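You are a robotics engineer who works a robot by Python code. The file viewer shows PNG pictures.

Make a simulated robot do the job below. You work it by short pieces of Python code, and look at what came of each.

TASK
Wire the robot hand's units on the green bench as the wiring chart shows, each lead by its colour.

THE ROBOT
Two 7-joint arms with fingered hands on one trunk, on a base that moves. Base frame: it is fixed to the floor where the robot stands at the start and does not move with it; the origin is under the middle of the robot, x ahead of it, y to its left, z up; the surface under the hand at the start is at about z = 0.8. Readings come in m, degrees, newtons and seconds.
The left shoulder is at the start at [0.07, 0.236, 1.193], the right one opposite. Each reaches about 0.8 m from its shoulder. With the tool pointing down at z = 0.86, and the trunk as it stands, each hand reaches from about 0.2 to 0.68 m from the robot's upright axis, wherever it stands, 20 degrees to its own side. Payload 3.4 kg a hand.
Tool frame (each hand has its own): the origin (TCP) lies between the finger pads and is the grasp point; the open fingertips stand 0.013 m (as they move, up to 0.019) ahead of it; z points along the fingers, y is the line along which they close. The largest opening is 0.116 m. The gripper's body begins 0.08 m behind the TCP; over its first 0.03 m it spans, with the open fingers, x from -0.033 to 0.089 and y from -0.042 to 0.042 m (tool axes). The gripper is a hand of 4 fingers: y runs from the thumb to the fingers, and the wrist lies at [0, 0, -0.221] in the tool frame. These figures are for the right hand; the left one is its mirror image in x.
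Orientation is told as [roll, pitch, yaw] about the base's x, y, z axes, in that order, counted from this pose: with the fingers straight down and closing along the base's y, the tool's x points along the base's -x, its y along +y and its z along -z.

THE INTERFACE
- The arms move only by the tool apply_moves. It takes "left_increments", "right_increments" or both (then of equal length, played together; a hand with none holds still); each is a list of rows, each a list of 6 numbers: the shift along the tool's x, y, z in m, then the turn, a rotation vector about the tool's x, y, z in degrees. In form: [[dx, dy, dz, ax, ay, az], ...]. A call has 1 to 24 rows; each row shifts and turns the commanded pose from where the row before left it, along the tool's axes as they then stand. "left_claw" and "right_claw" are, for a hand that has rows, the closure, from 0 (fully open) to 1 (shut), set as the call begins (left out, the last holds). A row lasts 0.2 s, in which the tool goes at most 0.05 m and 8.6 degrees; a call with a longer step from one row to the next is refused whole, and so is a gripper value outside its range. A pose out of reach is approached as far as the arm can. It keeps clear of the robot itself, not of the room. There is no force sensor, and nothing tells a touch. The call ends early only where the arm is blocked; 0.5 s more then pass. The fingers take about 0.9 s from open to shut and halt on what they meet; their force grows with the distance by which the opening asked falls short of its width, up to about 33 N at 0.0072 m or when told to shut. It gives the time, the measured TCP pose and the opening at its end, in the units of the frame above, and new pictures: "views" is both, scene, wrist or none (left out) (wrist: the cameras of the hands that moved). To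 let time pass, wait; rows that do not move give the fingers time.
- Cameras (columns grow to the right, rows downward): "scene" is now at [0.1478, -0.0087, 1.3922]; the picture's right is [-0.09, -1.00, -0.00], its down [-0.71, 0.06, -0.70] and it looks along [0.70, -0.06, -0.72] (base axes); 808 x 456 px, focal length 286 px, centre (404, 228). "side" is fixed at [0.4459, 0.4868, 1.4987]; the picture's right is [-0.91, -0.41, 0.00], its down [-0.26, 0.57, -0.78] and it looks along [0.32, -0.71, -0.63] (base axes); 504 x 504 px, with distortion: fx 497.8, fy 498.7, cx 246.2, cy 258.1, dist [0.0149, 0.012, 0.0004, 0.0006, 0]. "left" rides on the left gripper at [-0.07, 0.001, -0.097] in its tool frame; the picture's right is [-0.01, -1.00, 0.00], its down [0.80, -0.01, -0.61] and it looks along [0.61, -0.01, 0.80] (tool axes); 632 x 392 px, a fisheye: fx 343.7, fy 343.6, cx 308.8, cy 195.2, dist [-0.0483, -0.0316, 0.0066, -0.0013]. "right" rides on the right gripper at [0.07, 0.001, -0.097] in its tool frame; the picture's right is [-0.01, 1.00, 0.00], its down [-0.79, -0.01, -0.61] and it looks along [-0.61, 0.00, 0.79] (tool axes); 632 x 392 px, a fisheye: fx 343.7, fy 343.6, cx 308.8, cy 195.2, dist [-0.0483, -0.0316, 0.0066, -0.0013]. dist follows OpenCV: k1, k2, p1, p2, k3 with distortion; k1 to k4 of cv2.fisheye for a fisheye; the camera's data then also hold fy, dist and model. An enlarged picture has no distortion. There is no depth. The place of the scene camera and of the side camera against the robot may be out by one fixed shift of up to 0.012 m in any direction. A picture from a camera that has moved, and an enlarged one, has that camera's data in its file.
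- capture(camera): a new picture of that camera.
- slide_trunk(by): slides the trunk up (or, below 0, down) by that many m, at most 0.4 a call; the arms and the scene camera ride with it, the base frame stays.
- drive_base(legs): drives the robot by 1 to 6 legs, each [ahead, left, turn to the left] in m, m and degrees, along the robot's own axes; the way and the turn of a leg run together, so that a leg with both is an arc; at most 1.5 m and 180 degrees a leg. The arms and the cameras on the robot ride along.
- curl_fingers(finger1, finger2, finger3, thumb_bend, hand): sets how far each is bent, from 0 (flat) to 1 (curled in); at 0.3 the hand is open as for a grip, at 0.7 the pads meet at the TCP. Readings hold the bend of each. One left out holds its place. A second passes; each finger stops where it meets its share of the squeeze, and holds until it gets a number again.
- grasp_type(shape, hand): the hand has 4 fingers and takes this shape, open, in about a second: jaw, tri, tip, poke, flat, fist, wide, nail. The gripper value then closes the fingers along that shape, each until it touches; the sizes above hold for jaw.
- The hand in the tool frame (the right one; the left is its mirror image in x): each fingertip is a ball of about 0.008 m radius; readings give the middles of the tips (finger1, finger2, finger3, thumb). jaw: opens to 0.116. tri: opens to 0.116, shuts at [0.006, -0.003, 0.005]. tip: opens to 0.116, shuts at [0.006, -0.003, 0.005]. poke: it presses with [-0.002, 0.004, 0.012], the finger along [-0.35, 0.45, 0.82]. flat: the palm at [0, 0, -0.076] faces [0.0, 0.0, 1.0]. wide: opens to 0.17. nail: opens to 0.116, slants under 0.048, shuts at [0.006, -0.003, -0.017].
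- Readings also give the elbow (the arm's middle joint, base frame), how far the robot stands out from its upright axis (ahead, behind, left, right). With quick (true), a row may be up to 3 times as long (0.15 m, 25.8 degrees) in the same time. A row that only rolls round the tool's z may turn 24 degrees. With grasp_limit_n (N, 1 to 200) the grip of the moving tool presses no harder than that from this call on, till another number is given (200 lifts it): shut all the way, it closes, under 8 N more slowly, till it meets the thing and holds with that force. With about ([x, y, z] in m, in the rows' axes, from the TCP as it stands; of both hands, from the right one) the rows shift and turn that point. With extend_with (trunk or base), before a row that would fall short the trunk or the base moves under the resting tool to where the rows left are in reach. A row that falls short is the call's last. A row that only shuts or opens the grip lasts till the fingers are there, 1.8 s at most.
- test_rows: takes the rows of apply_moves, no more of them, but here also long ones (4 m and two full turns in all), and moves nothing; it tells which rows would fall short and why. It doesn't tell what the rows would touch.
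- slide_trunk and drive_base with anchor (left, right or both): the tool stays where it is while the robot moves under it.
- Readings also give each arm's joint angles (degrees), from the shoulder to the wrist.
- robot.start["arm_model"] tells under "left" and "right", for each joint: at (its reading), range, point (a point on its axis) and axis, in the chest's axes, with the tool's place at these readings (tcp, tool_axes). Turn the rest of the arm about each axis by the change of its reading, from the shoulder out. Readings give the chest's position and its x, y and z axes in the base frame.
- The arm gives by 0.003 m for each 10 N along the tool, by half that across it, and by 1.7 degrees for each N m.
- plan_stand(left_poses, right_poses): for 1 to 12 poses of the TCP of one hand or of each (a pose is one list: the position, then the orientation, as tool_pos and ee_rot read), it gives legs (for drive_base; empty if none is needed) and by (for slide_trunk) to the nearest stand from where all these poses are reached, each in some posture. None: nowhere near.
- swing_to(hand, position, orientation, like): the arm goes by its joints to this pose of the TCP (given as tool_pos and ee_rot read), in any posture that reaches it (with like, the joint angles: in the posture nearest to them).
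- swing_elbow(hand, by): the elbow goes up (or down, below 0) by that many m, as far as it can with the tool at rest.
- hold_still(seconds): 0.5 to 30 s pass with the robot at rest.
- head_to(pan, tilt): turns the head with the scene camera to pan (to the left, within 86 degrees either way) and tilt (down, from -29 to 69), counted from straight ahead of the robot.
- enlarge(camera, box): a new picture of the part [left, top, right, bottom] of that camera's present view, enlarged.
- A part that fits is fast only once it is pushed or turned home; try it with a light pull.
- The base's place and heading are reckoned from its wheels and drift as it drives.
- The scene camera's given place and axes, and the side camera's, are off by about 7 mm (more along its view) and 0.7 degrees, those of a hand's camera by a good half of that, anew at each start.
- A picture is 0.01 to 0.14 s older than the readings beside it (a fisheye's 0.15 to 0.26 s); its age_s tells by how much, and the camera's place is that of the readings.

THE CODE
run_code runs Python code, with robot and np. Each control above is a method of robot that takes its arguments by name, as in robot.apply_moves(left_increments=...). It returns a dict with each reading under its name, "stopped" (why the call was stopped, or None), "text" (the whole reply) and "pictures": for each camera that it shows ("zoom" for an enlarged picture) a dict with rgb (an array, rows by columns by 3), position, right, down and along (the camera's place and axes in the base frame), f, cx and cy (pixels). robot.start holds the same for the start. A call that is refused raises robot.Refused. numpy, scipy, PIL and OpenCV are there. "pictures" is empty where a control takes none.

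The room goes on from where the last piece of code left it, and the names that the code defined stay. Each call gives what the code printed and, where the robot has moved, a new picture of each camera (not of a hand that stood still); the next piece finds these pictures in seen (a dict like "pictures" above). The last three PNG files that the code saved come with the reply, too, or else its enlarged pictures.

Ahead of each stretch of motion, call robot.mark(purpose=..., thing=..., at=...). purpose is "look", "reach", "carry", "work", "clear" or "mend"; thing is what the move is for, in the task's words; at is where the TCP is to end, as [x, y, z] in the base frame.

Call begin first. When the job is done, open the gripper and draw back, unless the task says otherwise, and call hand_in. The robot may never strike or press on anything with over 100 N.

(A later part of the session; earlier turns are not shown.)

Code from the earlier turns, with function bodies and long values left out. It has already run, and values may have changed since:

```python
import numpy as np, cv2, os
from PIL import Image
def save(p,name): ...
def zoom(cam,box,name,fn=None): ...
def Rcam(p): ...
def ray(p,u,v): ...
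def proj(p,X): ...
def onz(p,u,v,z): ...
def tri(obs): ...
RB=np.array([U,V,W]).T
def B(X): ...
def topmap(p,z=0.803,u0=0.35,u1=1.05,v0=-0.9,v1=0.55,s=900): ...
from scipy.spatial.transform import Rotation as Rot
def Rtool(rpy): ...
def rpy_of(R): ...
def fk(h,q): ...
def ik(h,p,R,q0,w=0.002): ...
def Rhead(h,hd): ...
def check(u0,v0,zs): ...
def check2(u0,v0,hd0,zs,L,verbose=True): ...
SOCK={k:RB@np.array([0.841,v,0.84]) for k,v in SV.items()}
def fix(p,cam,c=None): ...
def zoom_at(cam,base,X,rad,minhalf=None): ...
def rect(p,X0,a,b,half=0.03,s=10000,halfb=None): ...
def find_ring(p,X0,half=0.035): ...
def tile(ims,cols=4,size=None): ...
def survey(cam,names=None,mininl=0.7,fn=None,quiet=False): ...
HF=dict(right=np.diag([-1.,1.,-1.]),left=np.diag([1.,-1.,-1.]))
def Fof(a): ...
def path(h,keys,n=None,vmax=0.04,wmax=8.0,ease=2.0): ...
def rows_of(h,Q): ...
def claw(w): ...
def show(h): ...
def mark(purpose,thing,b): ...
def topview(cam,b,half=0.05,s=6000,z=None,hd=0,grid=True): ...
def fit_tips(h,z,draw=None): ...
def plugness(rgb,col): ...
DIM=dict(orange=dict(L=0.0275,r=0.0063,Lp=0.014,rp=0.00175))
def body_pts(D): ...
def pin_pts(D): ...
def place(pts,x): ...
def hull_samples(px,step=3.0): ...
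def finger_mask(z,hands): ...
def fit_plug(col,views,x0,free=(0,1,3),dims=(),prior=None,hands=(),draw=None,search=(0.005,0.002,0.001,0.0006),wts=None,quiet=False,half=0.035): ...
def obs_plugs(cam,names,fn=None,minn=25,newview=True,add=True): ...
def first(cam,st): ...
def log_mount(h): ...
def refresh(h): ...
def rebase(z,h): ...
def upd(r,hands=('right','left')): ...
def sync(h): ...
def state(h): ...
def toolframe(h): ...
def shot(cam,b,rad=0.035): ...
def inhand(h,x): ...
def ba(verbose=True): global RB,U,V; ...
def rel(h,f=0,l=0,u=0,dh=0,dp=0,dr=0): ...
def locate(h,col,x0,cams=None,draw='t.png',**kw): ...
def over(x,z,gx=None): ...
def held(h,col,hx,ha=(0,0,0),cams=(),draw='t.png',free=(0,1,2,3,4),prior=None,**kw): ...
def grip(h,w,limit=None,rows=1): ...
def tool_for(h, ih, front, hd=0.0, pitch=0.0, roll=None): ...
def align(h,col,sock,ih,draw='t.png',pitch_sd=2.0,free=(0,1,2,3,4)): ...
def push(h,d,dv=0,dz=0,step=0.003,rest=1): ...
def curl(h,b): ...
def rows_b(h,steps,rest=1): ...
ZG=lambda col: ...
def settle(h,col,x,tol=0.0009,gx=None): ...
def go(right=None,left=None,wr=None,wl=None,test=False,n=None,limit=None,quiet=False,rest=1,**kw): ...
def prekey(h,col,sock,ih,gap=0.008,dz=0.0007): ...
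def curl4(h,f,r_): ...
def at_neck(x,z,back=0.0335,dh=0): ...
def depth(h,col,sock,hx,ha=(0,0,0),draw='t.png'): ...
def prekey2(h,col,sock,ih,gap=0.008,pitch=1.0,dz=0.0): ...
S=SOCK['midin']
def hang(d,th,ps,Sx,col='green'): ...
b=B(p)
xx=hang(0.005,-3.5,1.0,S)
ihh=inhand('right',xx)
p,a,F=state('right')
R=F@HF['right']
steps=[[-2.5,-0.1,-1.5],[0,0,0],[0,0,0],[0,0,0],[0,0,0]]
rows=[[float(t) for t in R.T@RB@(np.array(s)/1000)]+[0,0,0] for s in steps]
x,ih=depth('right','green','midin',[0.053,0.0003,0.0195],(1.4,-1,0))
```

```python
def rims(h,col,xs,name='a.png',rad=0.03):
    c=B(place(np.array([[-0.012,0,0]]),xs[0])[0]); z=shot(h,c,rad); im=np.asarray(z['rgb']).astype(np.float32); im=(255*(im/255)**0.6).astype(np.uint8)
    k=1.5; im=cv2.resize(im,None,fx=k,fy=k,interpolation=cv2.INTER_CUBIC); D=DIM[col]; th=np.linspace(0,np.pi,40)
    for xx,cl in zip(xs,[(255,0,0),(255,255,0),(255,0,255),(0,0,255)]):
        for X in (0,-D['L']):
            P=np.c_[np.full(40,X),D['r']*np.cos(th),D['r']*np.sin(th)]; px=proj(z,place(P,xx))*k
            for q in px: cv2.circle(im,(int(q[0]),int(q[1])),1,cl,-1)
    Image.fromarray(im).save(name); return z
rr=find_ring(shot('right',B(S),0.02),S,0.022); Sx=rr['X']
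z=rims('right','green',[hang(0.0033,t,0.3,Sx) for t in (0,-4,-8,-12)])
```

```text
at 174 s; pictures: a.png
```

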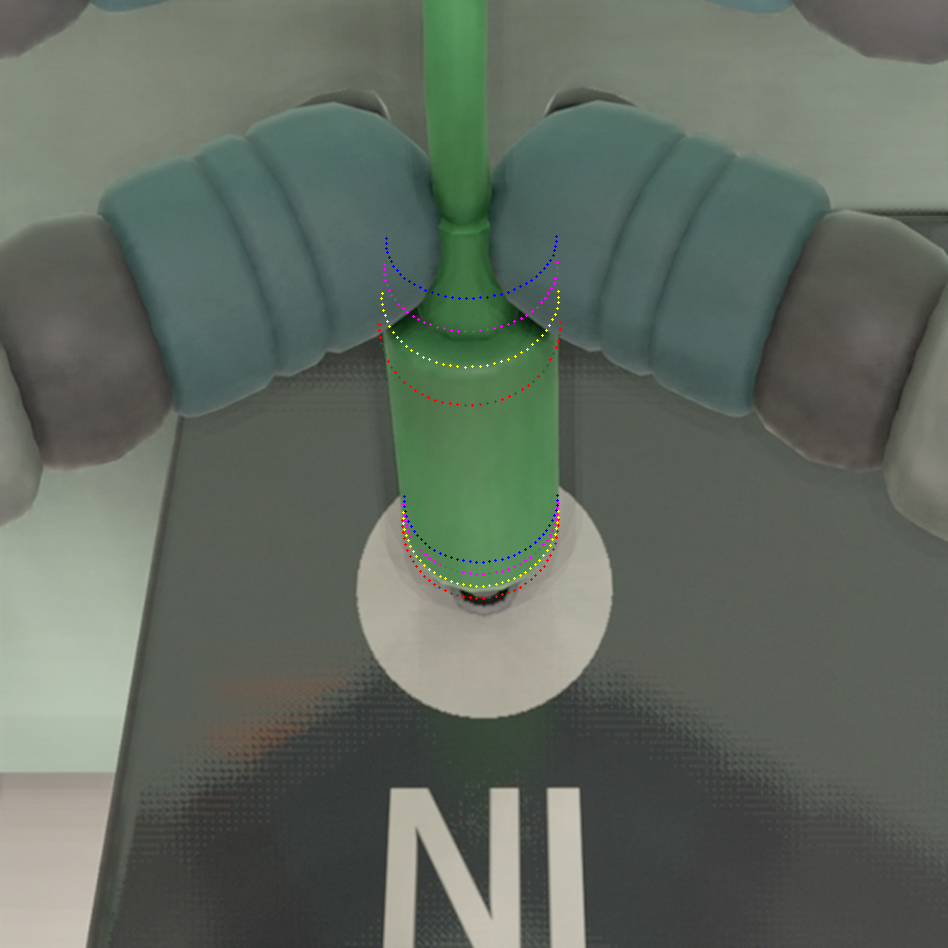

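```python
b=B(state('right')[0]); mark('work','green plug into MIDDLE IN',b+[0.014,0,0.003])
r=rows_b('right',[[0.5,0,1.5],[1.0,0,1.2],[1.5,0,0.2],[1.5,0,0],[1.5,0,0]],rest=2)
x,ih=depth('right','green','midin',[0.051,0.0003,0.0175],(1.0,1.5,0),draw=None)
Sx=find_ring(shot('right',B(S),0.02),S,0.022)['X']
z=rims('right','green',[hang(d_,t,0.3,Sx) for d_,t in ((0.0033,0),(0.0033,-4),(0.007,0))])
```

```text
right B [ 0.7795 -0.2783  0.8207] ang [-0.69 -1.96 -0.01] w 0.0028 q [41.6, 76.8, -51.1, 111.8, -103.8, 84.2, 135.0] elbow [ 0.54 -0.47  1.07] chest z 1.1233
   tips [[19.8, 9.0, -17.6], [-19.1, 10.0, -16.4], [-18.9, -9.5, -17.7], [18.4, -9.4, -16.3]]
   moved mm [ 5.36 -0.13  1.4 ] asked [6.  0.  2.9]
green front [ 0.8287 -0.2787  0.8399] ang [ 0.1  0.4 -0. ] {} n [72] med res px 0.22
in hand mm [49.8   0.2  17.45] ang [ 0.75  2.34 -0.01] clock 175.6
ring r 11.06 inl 0.77; front - face (mm): [array([-8.51, -0.  ,  0.  ]), array([-8.48, -0.  ,  0.  ])] raw [-8.13 -0.01 -0.21]
at 176 s; pictures: scene, right, side, a.png
```

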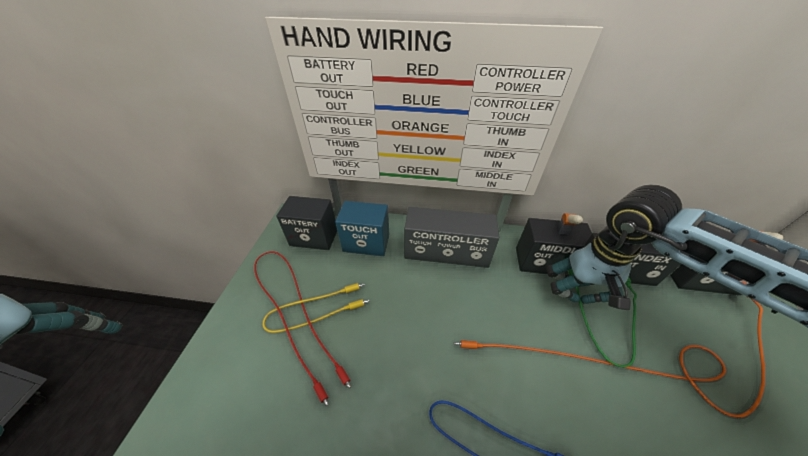

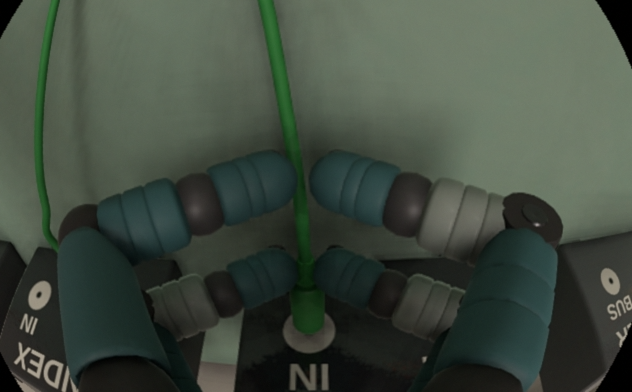

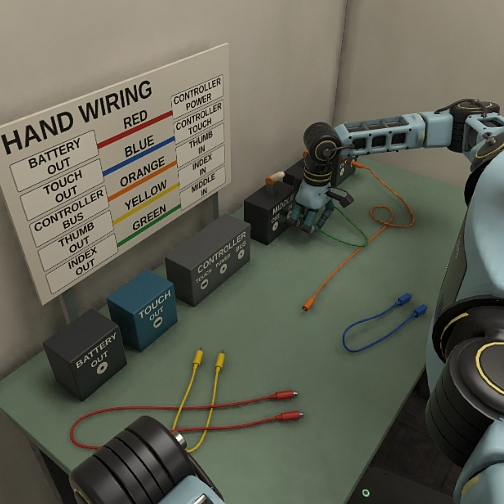

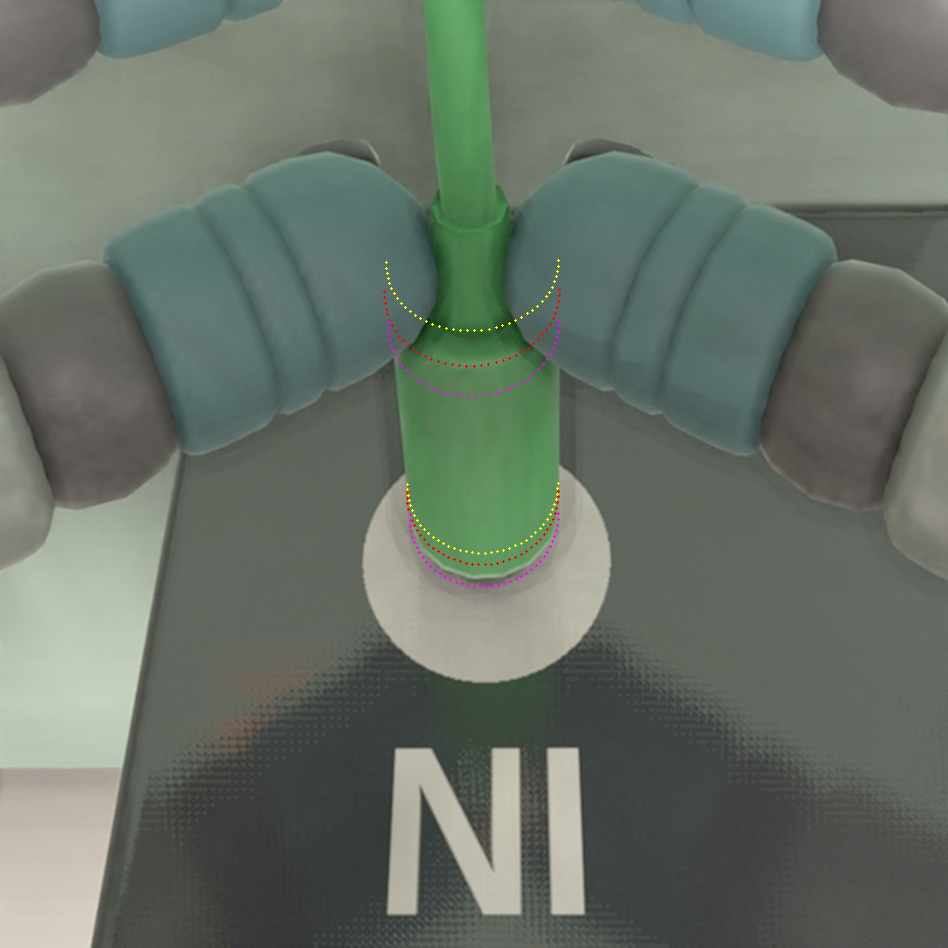

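```python
r=rows_b('right',[[0.7,0,0.8],[1.3,0,0.5],[1.5,-0.1,0.2],[1.5,-0.1,0],[1.5,-0.2,0],[1.5,-0.2,0],[1.5,-0.1,0],[1.5,0,0],[1.0,0,0]],rest=2)
x,ih=depth('right','green','midin',[0.0495,0.0003,0.0165],(1.0,2.0,0),draw=None)
Sx=find_ring(shot('right',B(S),0.02),S,0.022)['X']
z=rims('right','green',[hang(d_,t,0.3,Sx) for d_,t in ((0.014,0),(0.010,0))])
```

```text
right B [ 0.787  -0.2787  0.8224] ang [-0.56 -1.95 -0.13] w 0.0028 q [42.4, 75.0, -51.0, 109.5, -104.3, 85.2, 133.8] elbow [ 0.54 -0.47  1.07] chest z 1.1241
   tips [[19.8, 9.0, -17.6], [-19.1, 10.0, -16.4], [-18.9, -9.5, -17.7], [18.4, -9.4, -16.3]]
   moved mm [ 7.46 -0.42  1.7 ] asked [12.  -0.7  1.5]
green front [ 0.8352 -0.2787  0.8406] ang [ 1.2  0.4 -0.2] {} n [66] med res px 0.31
in hand mm [48.81  0.49 16.56] ang [1.73 2.36 0.02] clock 177.9
ring r 11.08 inl 0.77; front - face (mm): [array([-0.73, -0.07,  0.  ]), array([-0.73, -0.07,  0.  ])] raw [-1.63 -0.05  0.51]
at 178 s; pictures: scene, right, side, a.png
```

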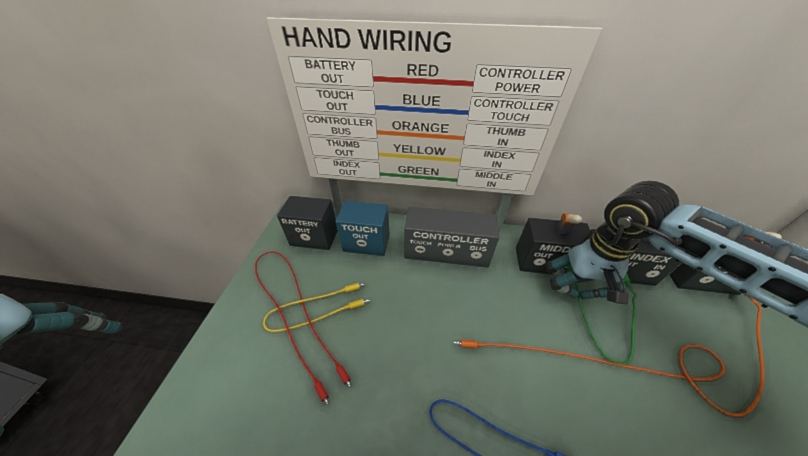

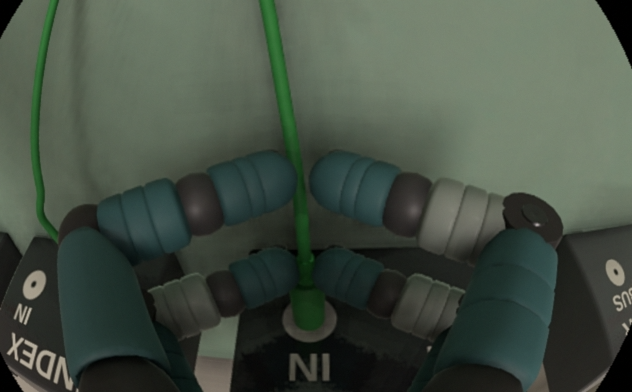

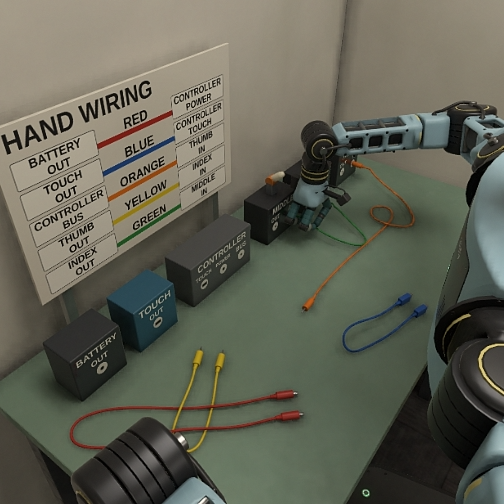

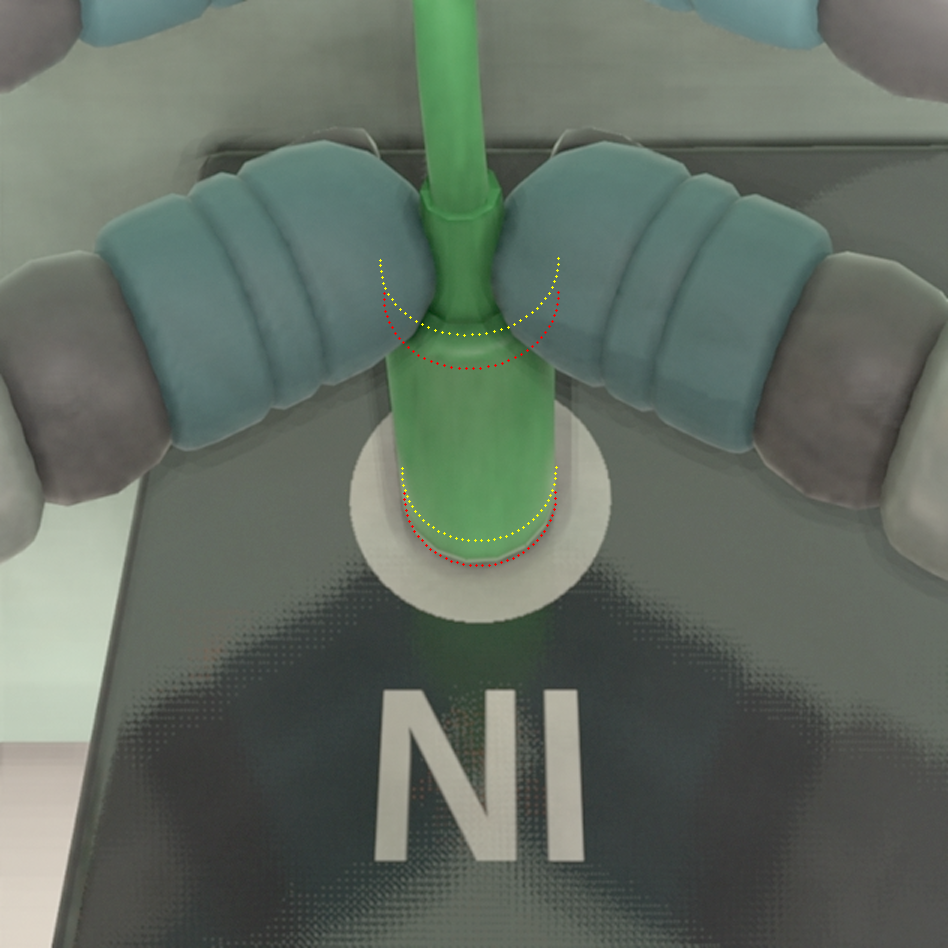

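```python
r=rows_b('right',[[0.8,0,0.3],[0.8,0,0.2]],rest=2)
x,ih=depth('right','green','midin',[0.0488,0.0003,0.0165],(1.5,1.0,0),draw=None)
Sx=find_ring(shot('right',B(S),0.02),S,0.022)['X']
z=rims('right','green',[hang(d_,t,0.3,Sx) for d_,t in ((0.014,0),(0.014,-2))])
xo=locate('right','orange',[0.658,-0.060,93],cams=['side','scene'],free=(0,1,3),draw=None)
xo=locate('right','orange',[xo[0],xo[1],xo[3]],cams=['side','scene'],free=(0,1,3),draw='t.png')
```

```text
right B [ 0.7879 -0.2785  0.824 ] ang [-0.54 -1.98 -0.07] w 0.0028 q [42.5, 75.0, -50.9, 109.3, -104.2, 85.4, 133.6] elbow [ 0.54 -0.47  1.07] chest z 1.1241
   tips [[19.8, 9.0, -17.6], [-19.1, 10.0, -16.4], [-18.9, -9.5, -17.7], [18.4, -9.4, -16.3]]
   moved mm [0.9  0.26 1.62] asked [1.6 0.  0.5]
green front [ 0.836  -0.2784  0.8415] ang [ 1.   1.  -0.1] {} n [62] med res px 0.24
in hand mm [48.72  0.47 15.77] ang [1.52 3.   0.  ] clock 178.8
ring r 11.04 inl 0.76; front - face (mm): [array([-0.31, -0.14,  0.  ]), array([-0.31, -0.14,  0.  ])] raw [-0.79 -0.13  0.28]
orange front [ 0.6572 -0.0609  0.808 ] ang [93.2  0.   0. ] {} n [68, 87] med res px 0.47
orange front [ 0.6572 -0.061   0.808 ] ang [93.2  0.   0. ] {} n [68, 87] med res px 0.48
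at 179 s; pictures: scene, side, a.png, t.png
```

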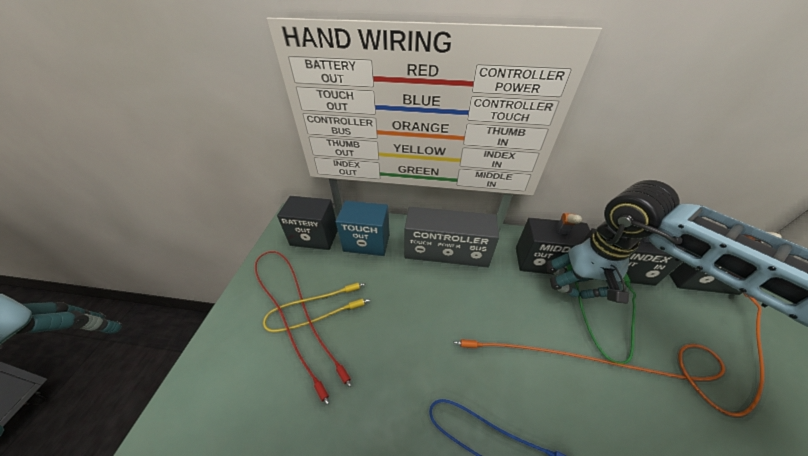

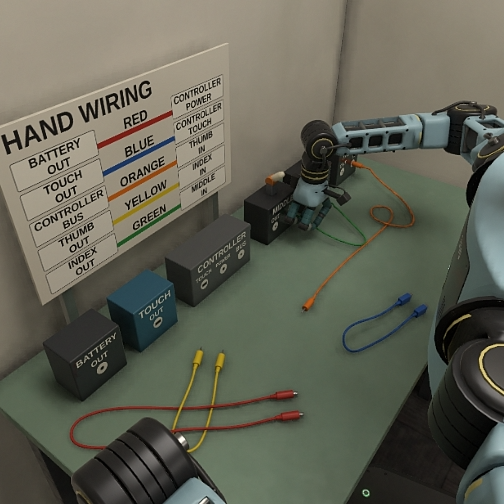

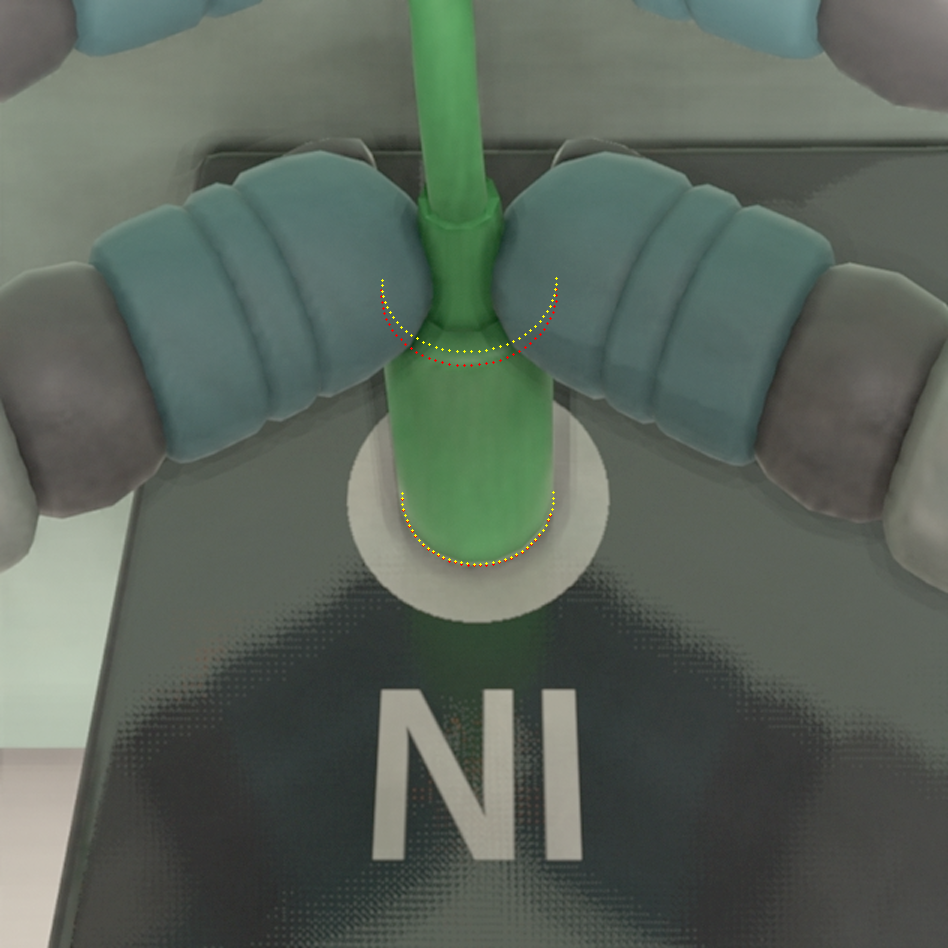

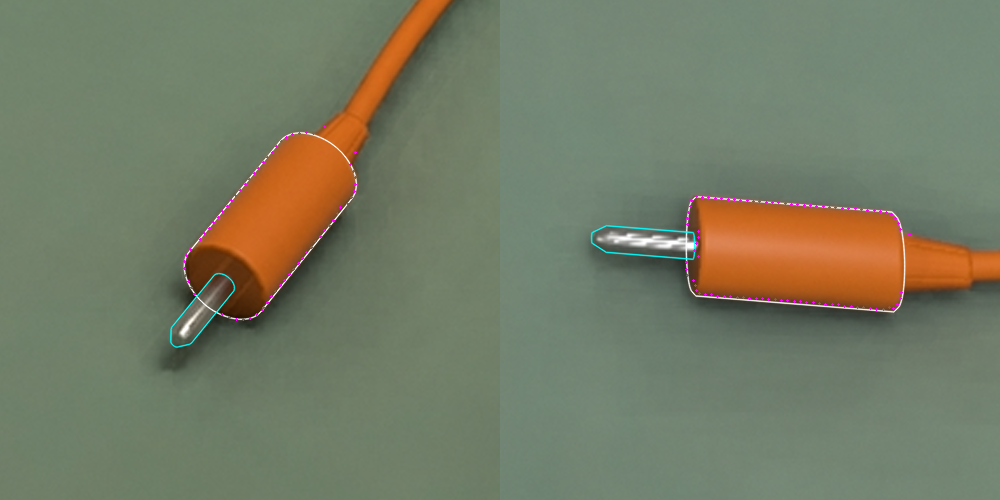

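```python
b=B(state('right')[0]); mark('work','green plug in MIDDLE IN (light pull)',b+[-0.006,0,0])
r=rows_b('right',[[-2.5,0.2,0],[-3,0.3,-0.3],[-3,0.2,-0.3],[-2.5,0,0]],rest=0)
p,a,F=state('right'); b=B(p)
mark('clear','green plug in MIDDLE IN',[b[0]-0.010,b[1],b[2]+0.024])
R=F@HF['right']; steps=[[0,0,0],[-1,0,0],[-3,0,6],[-4,0,12],[-2,0,6],[0,0,0]]
rows=[[float(t) for t in R.T@RB@(np.array(s)/1000)]+[0,0,0] for s in steps]
r=upd(robot.apply_moves(right_increments=rows,right_claw=claw(0.022))); show('right')
p,a,F=state('right'); hx=(SOCK['midin']-p)@F
xx,ihh=depth('right','green','midin',hx,(1,0.5,0))
```

```text
right B [ 0.7845 -0.278   0.8225] ang [-0.71 -1.84  0.02] w 0.0027 q [41.9, 76.2, -50.8, 111.1, -103.8, 84.8, 134.6] elbow [ 0.54 -0.47  1.07] chest z 1.123
   tips [[19.8, 9.0, -17.6], [-19.3, 9.5, -18.6], [-19.6, -9.9, -17.8], [18.4, -9.4, -16.3]]
   moved mm [-3.34  0.43 -1.49] asked [-11.    0.7  -0.6]
right B [ 0.7714 -0.2785  0.8462] ang [-0.75 -1.78 -0.02] w 0.022 q [42.7, 79.4, -49.1, 115.1, -100.9, 86.7, 136.0] elbow [ 0.53 -0.48  1.08] chest z 1.1233
   tips [[18.9, 18.8, -17.6], [-19.2, 19.1, -17.7], [-18.8, -18.8, -18.4], [18.6, -18.6, -17.1]]
green front [ 0.8348 -0.2788  0.8427] ang [ 0.4  0.4 -0.1] {} n [139] med res px 0.21
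in hand mm [63.3   0.55 -5.42] ang [1.11 2.14 0.  ] clock 182.1
ring r 11.10 inl 0.78; front - face (mm): [array([-0.19, -0.12,  0.  ]), array([-0.19, -0.12,  0.  ])] raw [-2.02 -0.07  1.22]
at 182 s; pictures: scene, right, side, t.png
```

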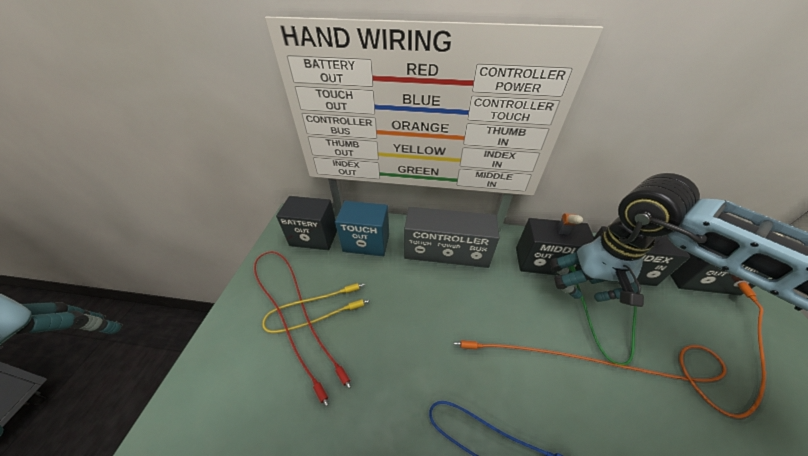

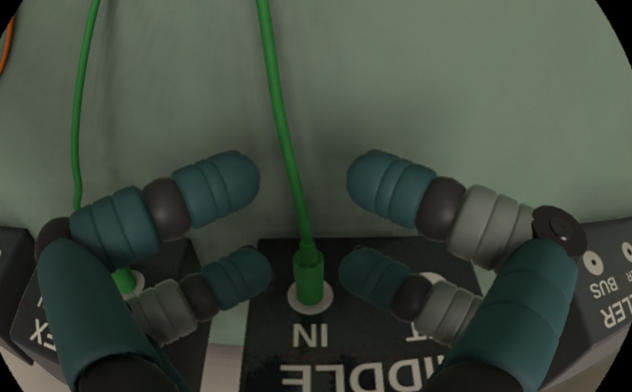

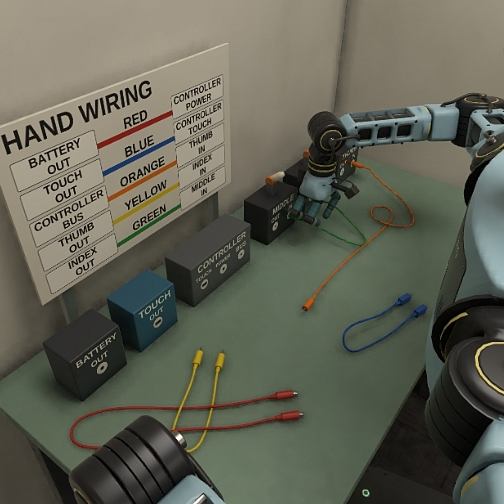

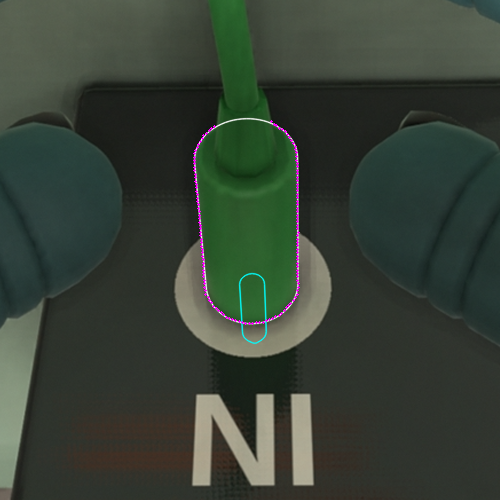

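```python
k=over(xo,0.810,gx=0.037)
mark('reach','orange lead, second plug',[k[0],k[1],0.791])
keys=[[0.735,-0.225,0.858,25,0,0],[k[0]+0.008,k[1]-0.014,0.836,k[3]-8,0,0],list(k)+[0,0]]
go(right=keys,test=True)
go(right=keys,rest=2)
xo,ih=settle('right','orange',xo)
```

```text
14 rows: every row is in reach
right fingertips at the last pose, as now bent (base frame): [[0.602, -0.254, 0.827], [0.608, -0.216, 0.828], [0.646, -0.222, 0.828], [0.64, -0.26, 0.827]]
right B [ 0.661  -0.0967  0.8106] ang [93.03  0.19 -0.04] w 0.022 q [47.4, 52.6, -65.9, 130.5, -116.3, 97.2, 80.0] elbow [ 0.6  -0.39  1.01] chest z 1.126
   tips [[18.9, 18.8, -17.6], [-19.2, 19.1, -17.7], [-18.8, -18.8, -18.4], [18.6, -18.6, -17.1]]
orange front [ 0.6572 -0.06    0.8058] ang [93.6  0.   0. ] {} n [141] med res px 0.26
in hand [36.94  1.86 -4.61] [ 0.59 -0.19  0.04]
at 185 s; pictures: scene, right, side, t.png
```

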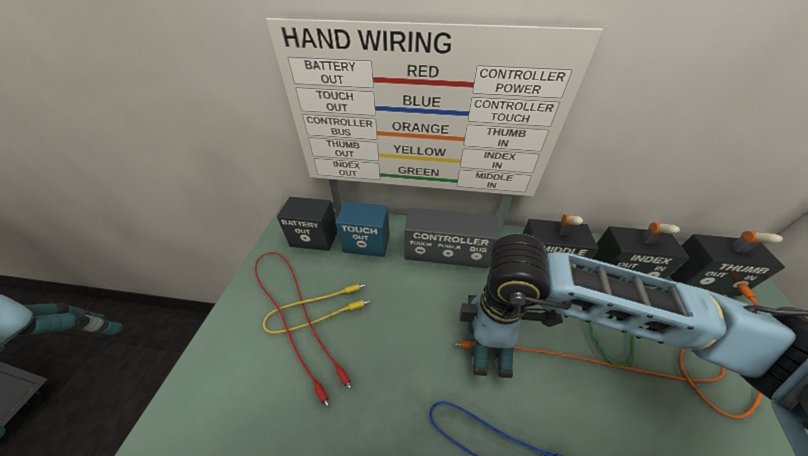

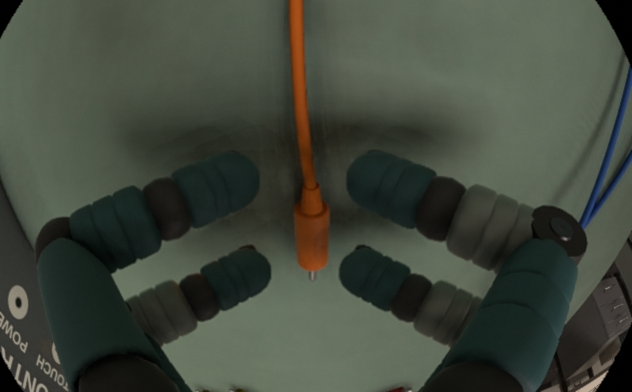

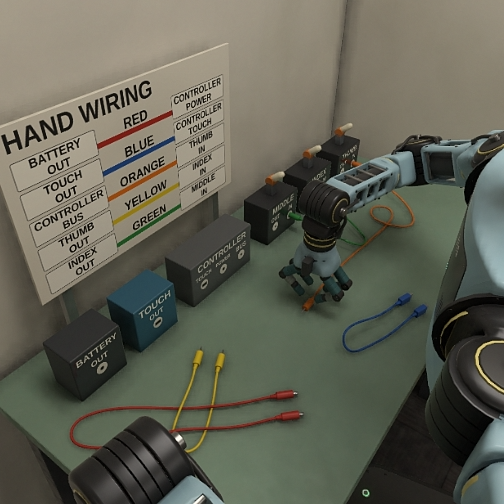

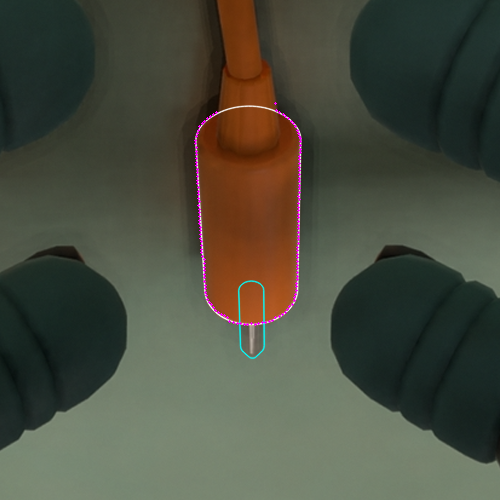

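```python
k=over(xo,0.7902,gx=0.0377)
go(right=[list(k)+[0,0]],vmax=0.008,ease=1,rest=1)
grip('right',0.0055,limit=200,rows=4)
x,ih,zs=held('right','orange',np.array([0.037,0,0.0155]),(0,0,0),prior={4:1.0})
```

```text
right B [ 0.6598 -0.0983  0.7923] ang [93.51 -0.19 -0.1 ] w 0.0222 q [45.4, 53.1, -67.4, 129.4, -119.0, 94.3, 78.6] elbow [ 0.59 -0.4   1.  ] chest z 1.1261
   tips [[19.5, 18.6, -17.6], [-19.2, 19.1, -17.7], [-18.8, -18.8, -18.4], [18.6, -18.6, -17.1]]
right B [ 0.6596 -0.0987  0.792 ] ang [93.79 -0.29 -0.08] w 0.0045 q [45.3, 53.3, -67.3, 129.5, -118.9, 94.0, 78.2] elbow [ 0.59 -0.4   1.  ] chest z 1.1261
   tips [[18.5, 7.3, -18.7], [-18.6, 11.9, -18.3], [-18.8, -12.2, -18.4], [19.4, -8.4, -19.3]]
orange front [ 0.6578 -0.0607  0.8079] ang [93.  -0.5 -0.1] {} n [70] med res px 0.28
in hand mm [38.09 -0.72 15.75] ang [-0.79 -0.25 -0.  ] clock 188.0
at 188 s; pictures: scene, right, side, t.png
```

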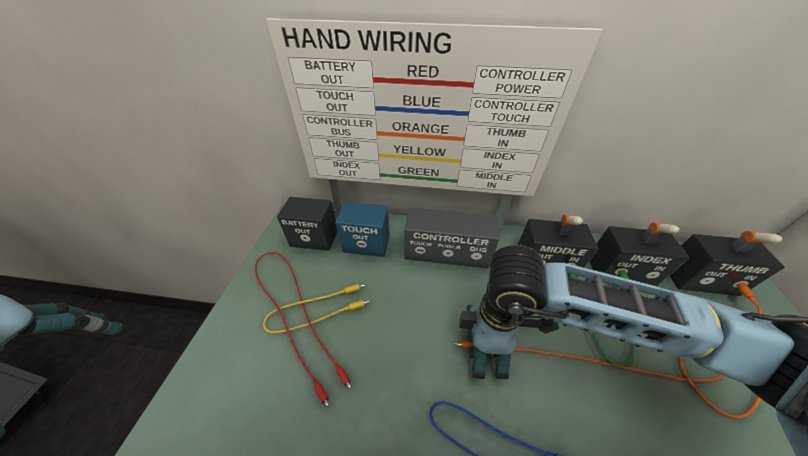

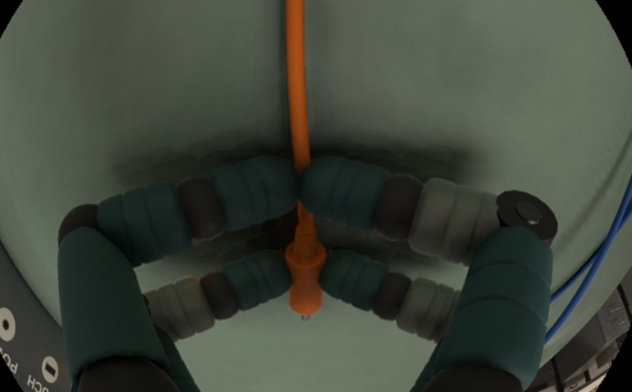

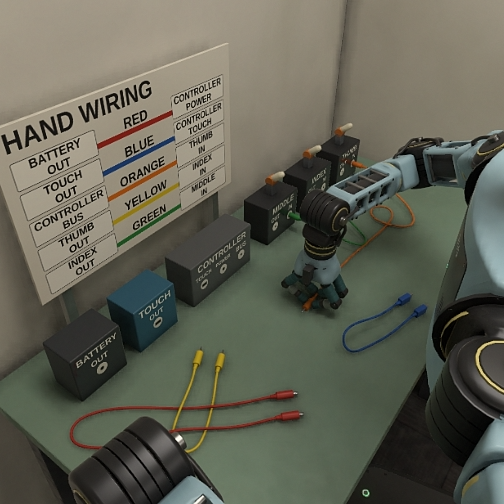

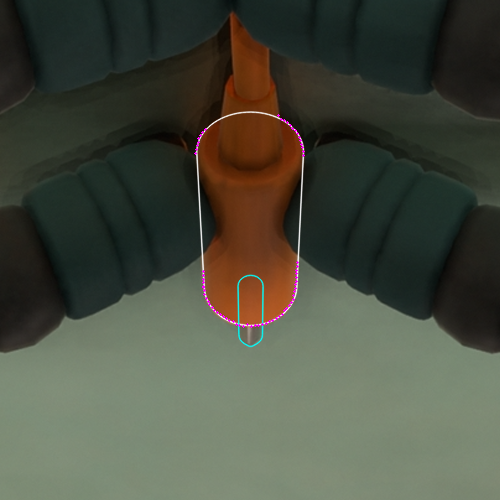

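```python
ih0=(np.array([0.0375,-0.0003,0.0130]),np.array([0.0,2.0,0.]))
kp=prekey2('right','orange','cbus',ih0,gap=0.007,pitch=1.0); print(np.round(kp,4))
p,a,F=state('right'); b=B(p)
mark('carry','orange plug to CONTROLLER BUS',kp)
keys=[[b[0],b[1],b[2]+0.012,a[0],0,0],[b[0]+0.016,b[1]-0.002,0.820,a[0]-9,0,0],[0.725,-0.099,0.828,45,-0.5,0],[0.762,-0.091,0.828,10,-1,0],kp]
go(right=keys,vmax=0.010,wmax=6,ease=2,rest=2)
e,x,ih=align('right','orange','cbus',ih0)
z=rims('right','orange',[x])
```

```text
[ 0.7785 -0.0889  0.8274  0.     -1.      0.    ]
right B [ 0.7786 -0.0892  0.826 ] ang [ 0.   -1.3  -0.03] w 0.0041 q [48.1, 40.5, -53.2, 106.2, -119.6, 103.0, 154.1] elbow [ 0.62 -0.35  0.99] chest z 1.126
   tips [[19.1, 9.0, -18.1], [-19.3, 12.0, -16.0], [-18.8, -11.7, -15.6], [19.4, -8.8, -18.4]]
orange front [ 0.8161 -0.0903  0.8395] ang [-1.8  0.8 -0. ] {} n [72] med res px 0.28
in hand mm [37.79 -1.07 12.6 ] ang [-1.81  2.07 -0.04] clock 192.6
ring r 11.023 inl 0.88; seen-map mm plane [-0.   -0.45  0.25] size [-0.03 -0.45  0.27]
tip - socket mm: by plane [-6.75 -1.05 -2.07] by size [-6.71 -1.05 -2.09] plug heading -1.8 pitch 0.8 roll -0.0
at 193 s; pictures: scene, right, side, t.png, a.png
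```

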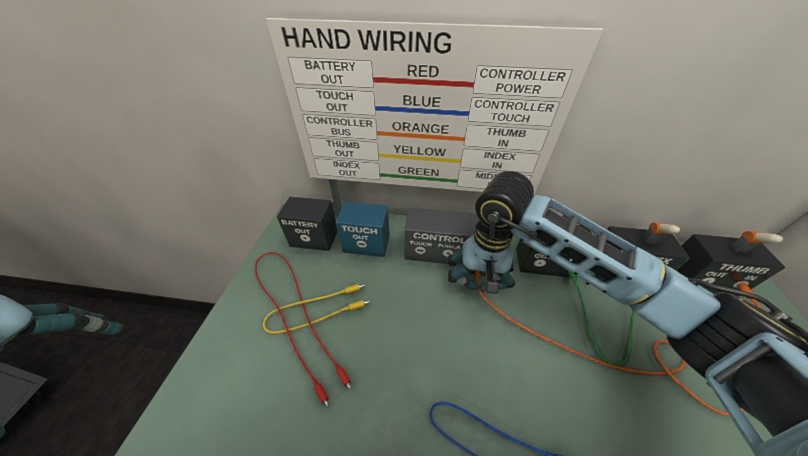

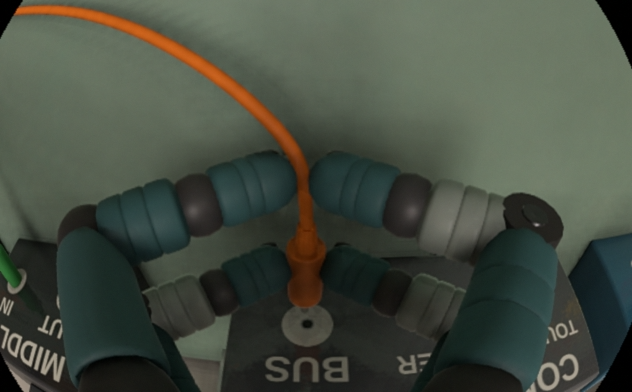

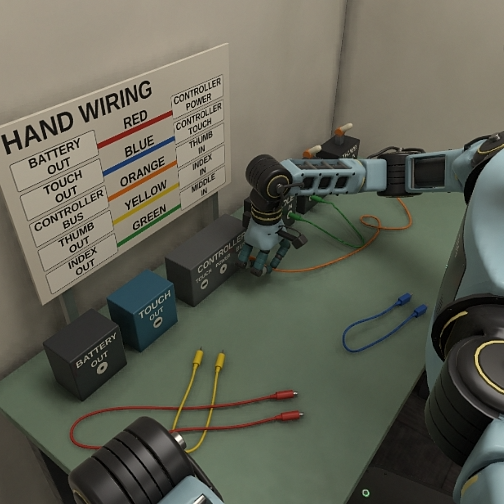

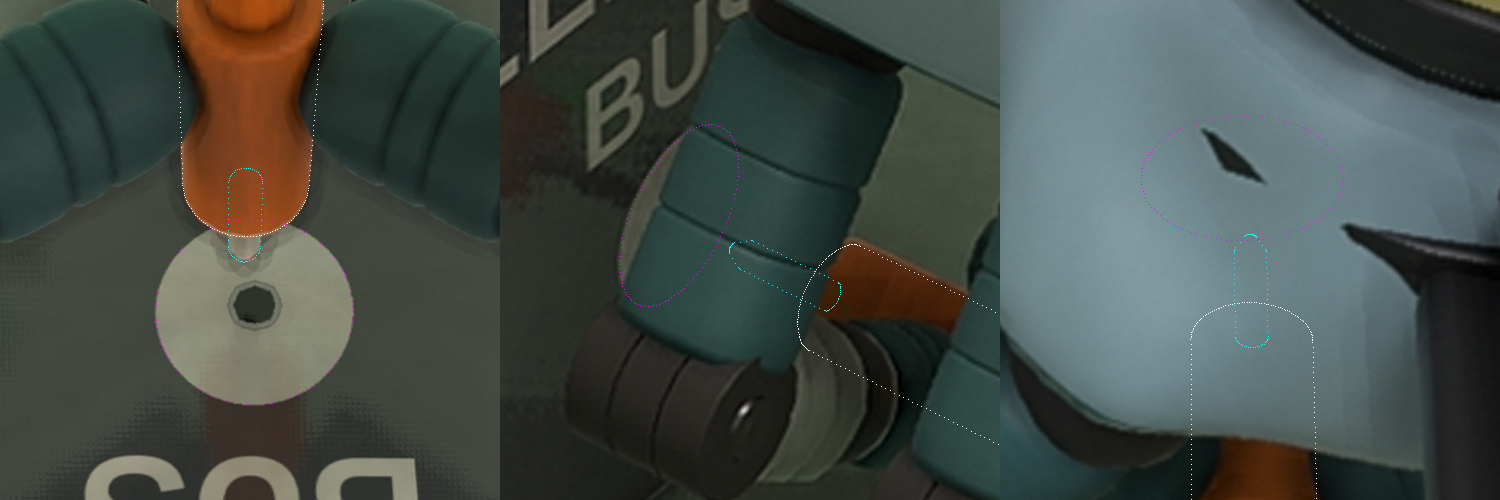

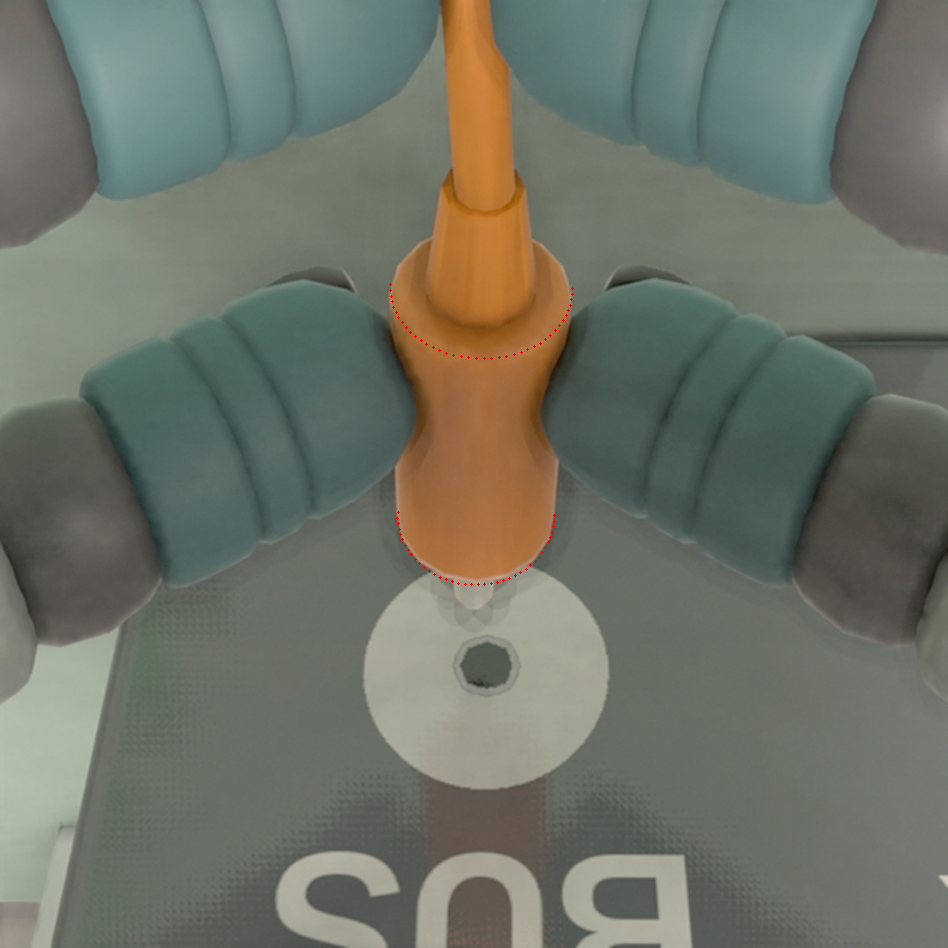

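```python
def ins_keys(h,col,sock,ih,e,depths,dz=0.0,pitch=None):
    # e: present tip - socket error (bench); returns keys that put the tip at the given depths on the seen axis
    p,a,F=state(h); Lp=DIM[col]['Lp']
    Fp=F@Rot.from_euler('ZYX',ih[1],degrees=True).as_matrix(); tip=p+F@ih[0]+Fp[:,0]*Lp; Sb=B(tip)-e
    pit=Rot.from_matrix(RB.T@Fp).as_euler('ZYX',degrees=True)[1] if pitch is None else pitch
    return [tool_for(h,ih,Sb+[d,0,dz]-B(Fof([0,pit,0])[:,0])*Lp,pitch=pit) for d in depths]
ks=ins_keys('right','orange','cbus',ih,e,[-0.002,0.0032],dz=-0.0002,pitch=0.5); print(np.round(ks,4))
mark('work','orange plug into CONTROLLER BUS',ks[-1])
go(right=ks,vmax=0.0022,wmax=1.0,ease=0.5,rest=2)
S=SOCK['cbus']
x,ih=depth('right','orange','cbus',ih[0],ih[1],draw=None)
z=rims('right','orange',[x])
```

```text
[[ 0.7833 -0.0898  0.8276  1.8101 -1.5742 -0.0497]
 [ 0.7885 -0.0898  0.8276  1.8101 -1.5742 -0.0497]]
right B [ 0.7883 -0.0894  0.8275] ang [ 1.64 -1.24 -0.09] w 0.007 q [49.3, 39.8, -53.4, 103.7, -119.4, 102.8, 151.0] elbow [ 0.62 -0.35  0.99] chest z 1.126
   tips [[18.4, 10.6, -17.2], [-19.4, 11.5, -17.2], [-19.7, -11.7, -17.2], [18.9, -11.1, -17.0]]
orange front [ 0.8252 -0.0891  0.8416] ang [ 0.6  0.8 -0.1] {} n [71] med res px 0.27
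in hand mm [37.23 -0.79 13.27] ang [-1.08  2.07 -0.03] clock 194.8
ring r 11.10 inl 0.77; front - face (mm): [array([-10.44,  -0.07,   0.  ]), array([-10.36,  -0.07,   0.  ])] raw [-11.57  -0.07   0.77]
at 195 s; pictures: scene, right, side, a.png
```

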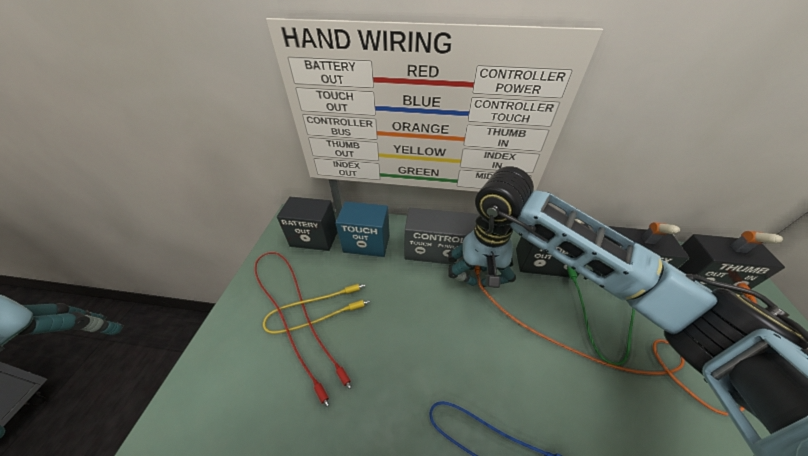

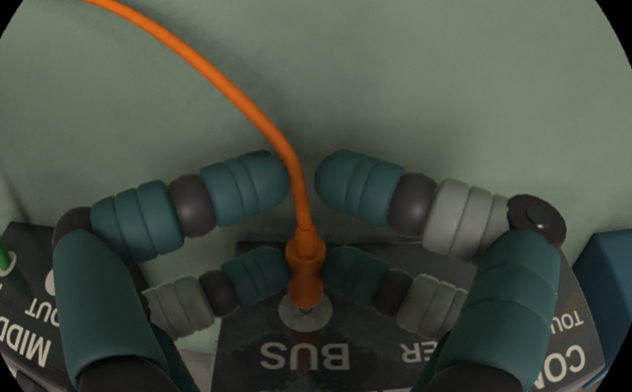

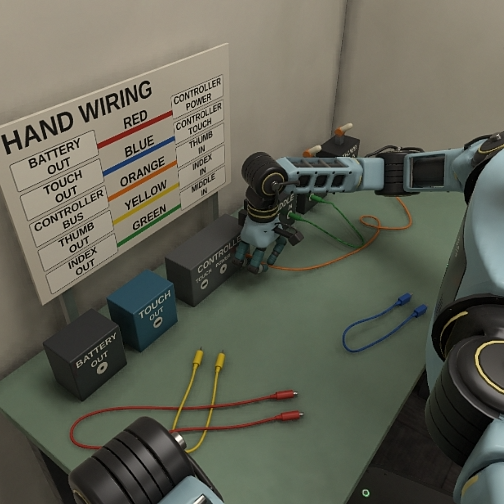

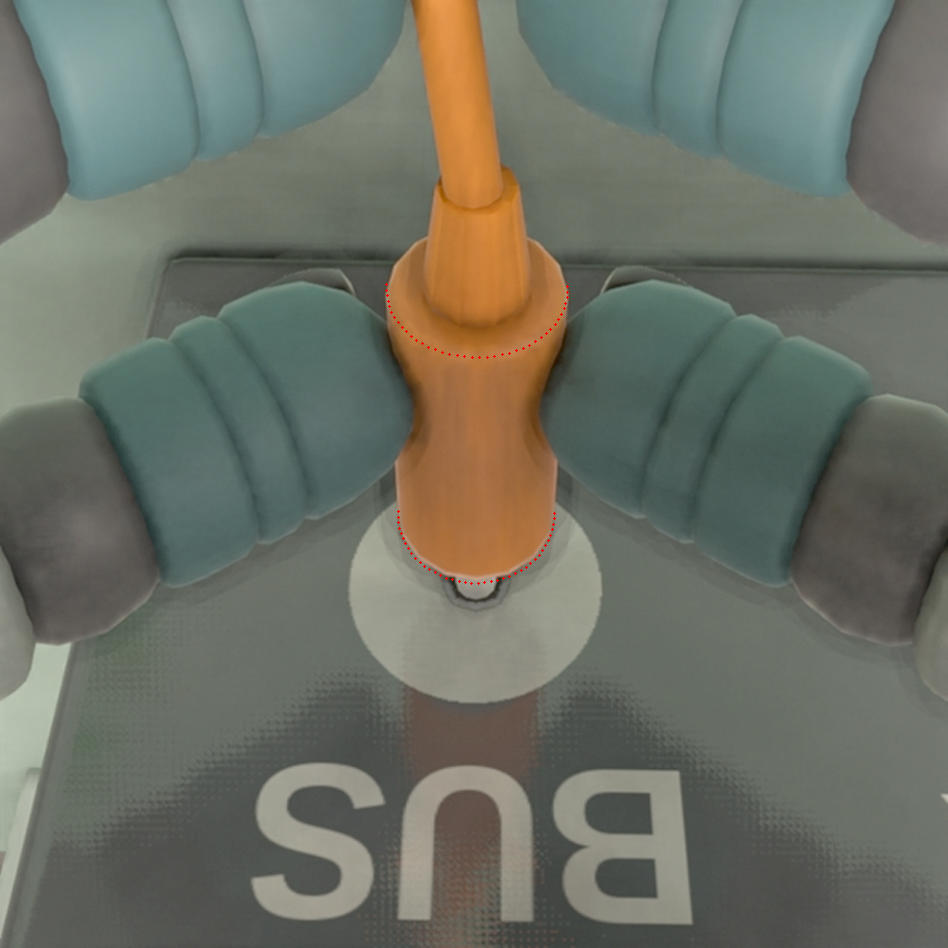

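```python
r=rows_b('right',[[1.2,0,0],[1.2,0,0]],rest=2)
x,ih=depth('right','orange','cbus',ih[0],ih[1],draw=None)
z=rims('right','orange',[x])
```

```text
right B [ 0.7888 -0.0885  0.8278] ang [ 1.61 -1.26 -0.08] w 0.0064 q [49.5, 39.7, -53.4, 103.4, -119.4, 102.8, 150.7] elbow [ 0.62 -0.34  0.99] chest z 1.126
   tips [[18.4, 10.6, -17.2], [-19.4, 11.5, -17.2], [-19.7, -11.7, -17.2], [18.9, -11.1, -17.0]]
   moved mm [0.48 0.91 0.26] asked [2.4 0.  0. ]
orange front [ 0.8255 -0.0882  0.8416] ang [ 0.7  2.3 -0.1] {} n [68] med res px 0.24
in hand mm [37.07 -0.83 12.96] ang [-0.91  3.56 -0.02] clock 196.0
ring r 11.17 inl 0.78; front - face (mm): [array([-8.85, -0.09,  0.  ]), array([-8.73, -0.09,  0.  ])] raw [-11.25  -0.09   1.65]
at 196 s; pictures: scene, side, a.png
```

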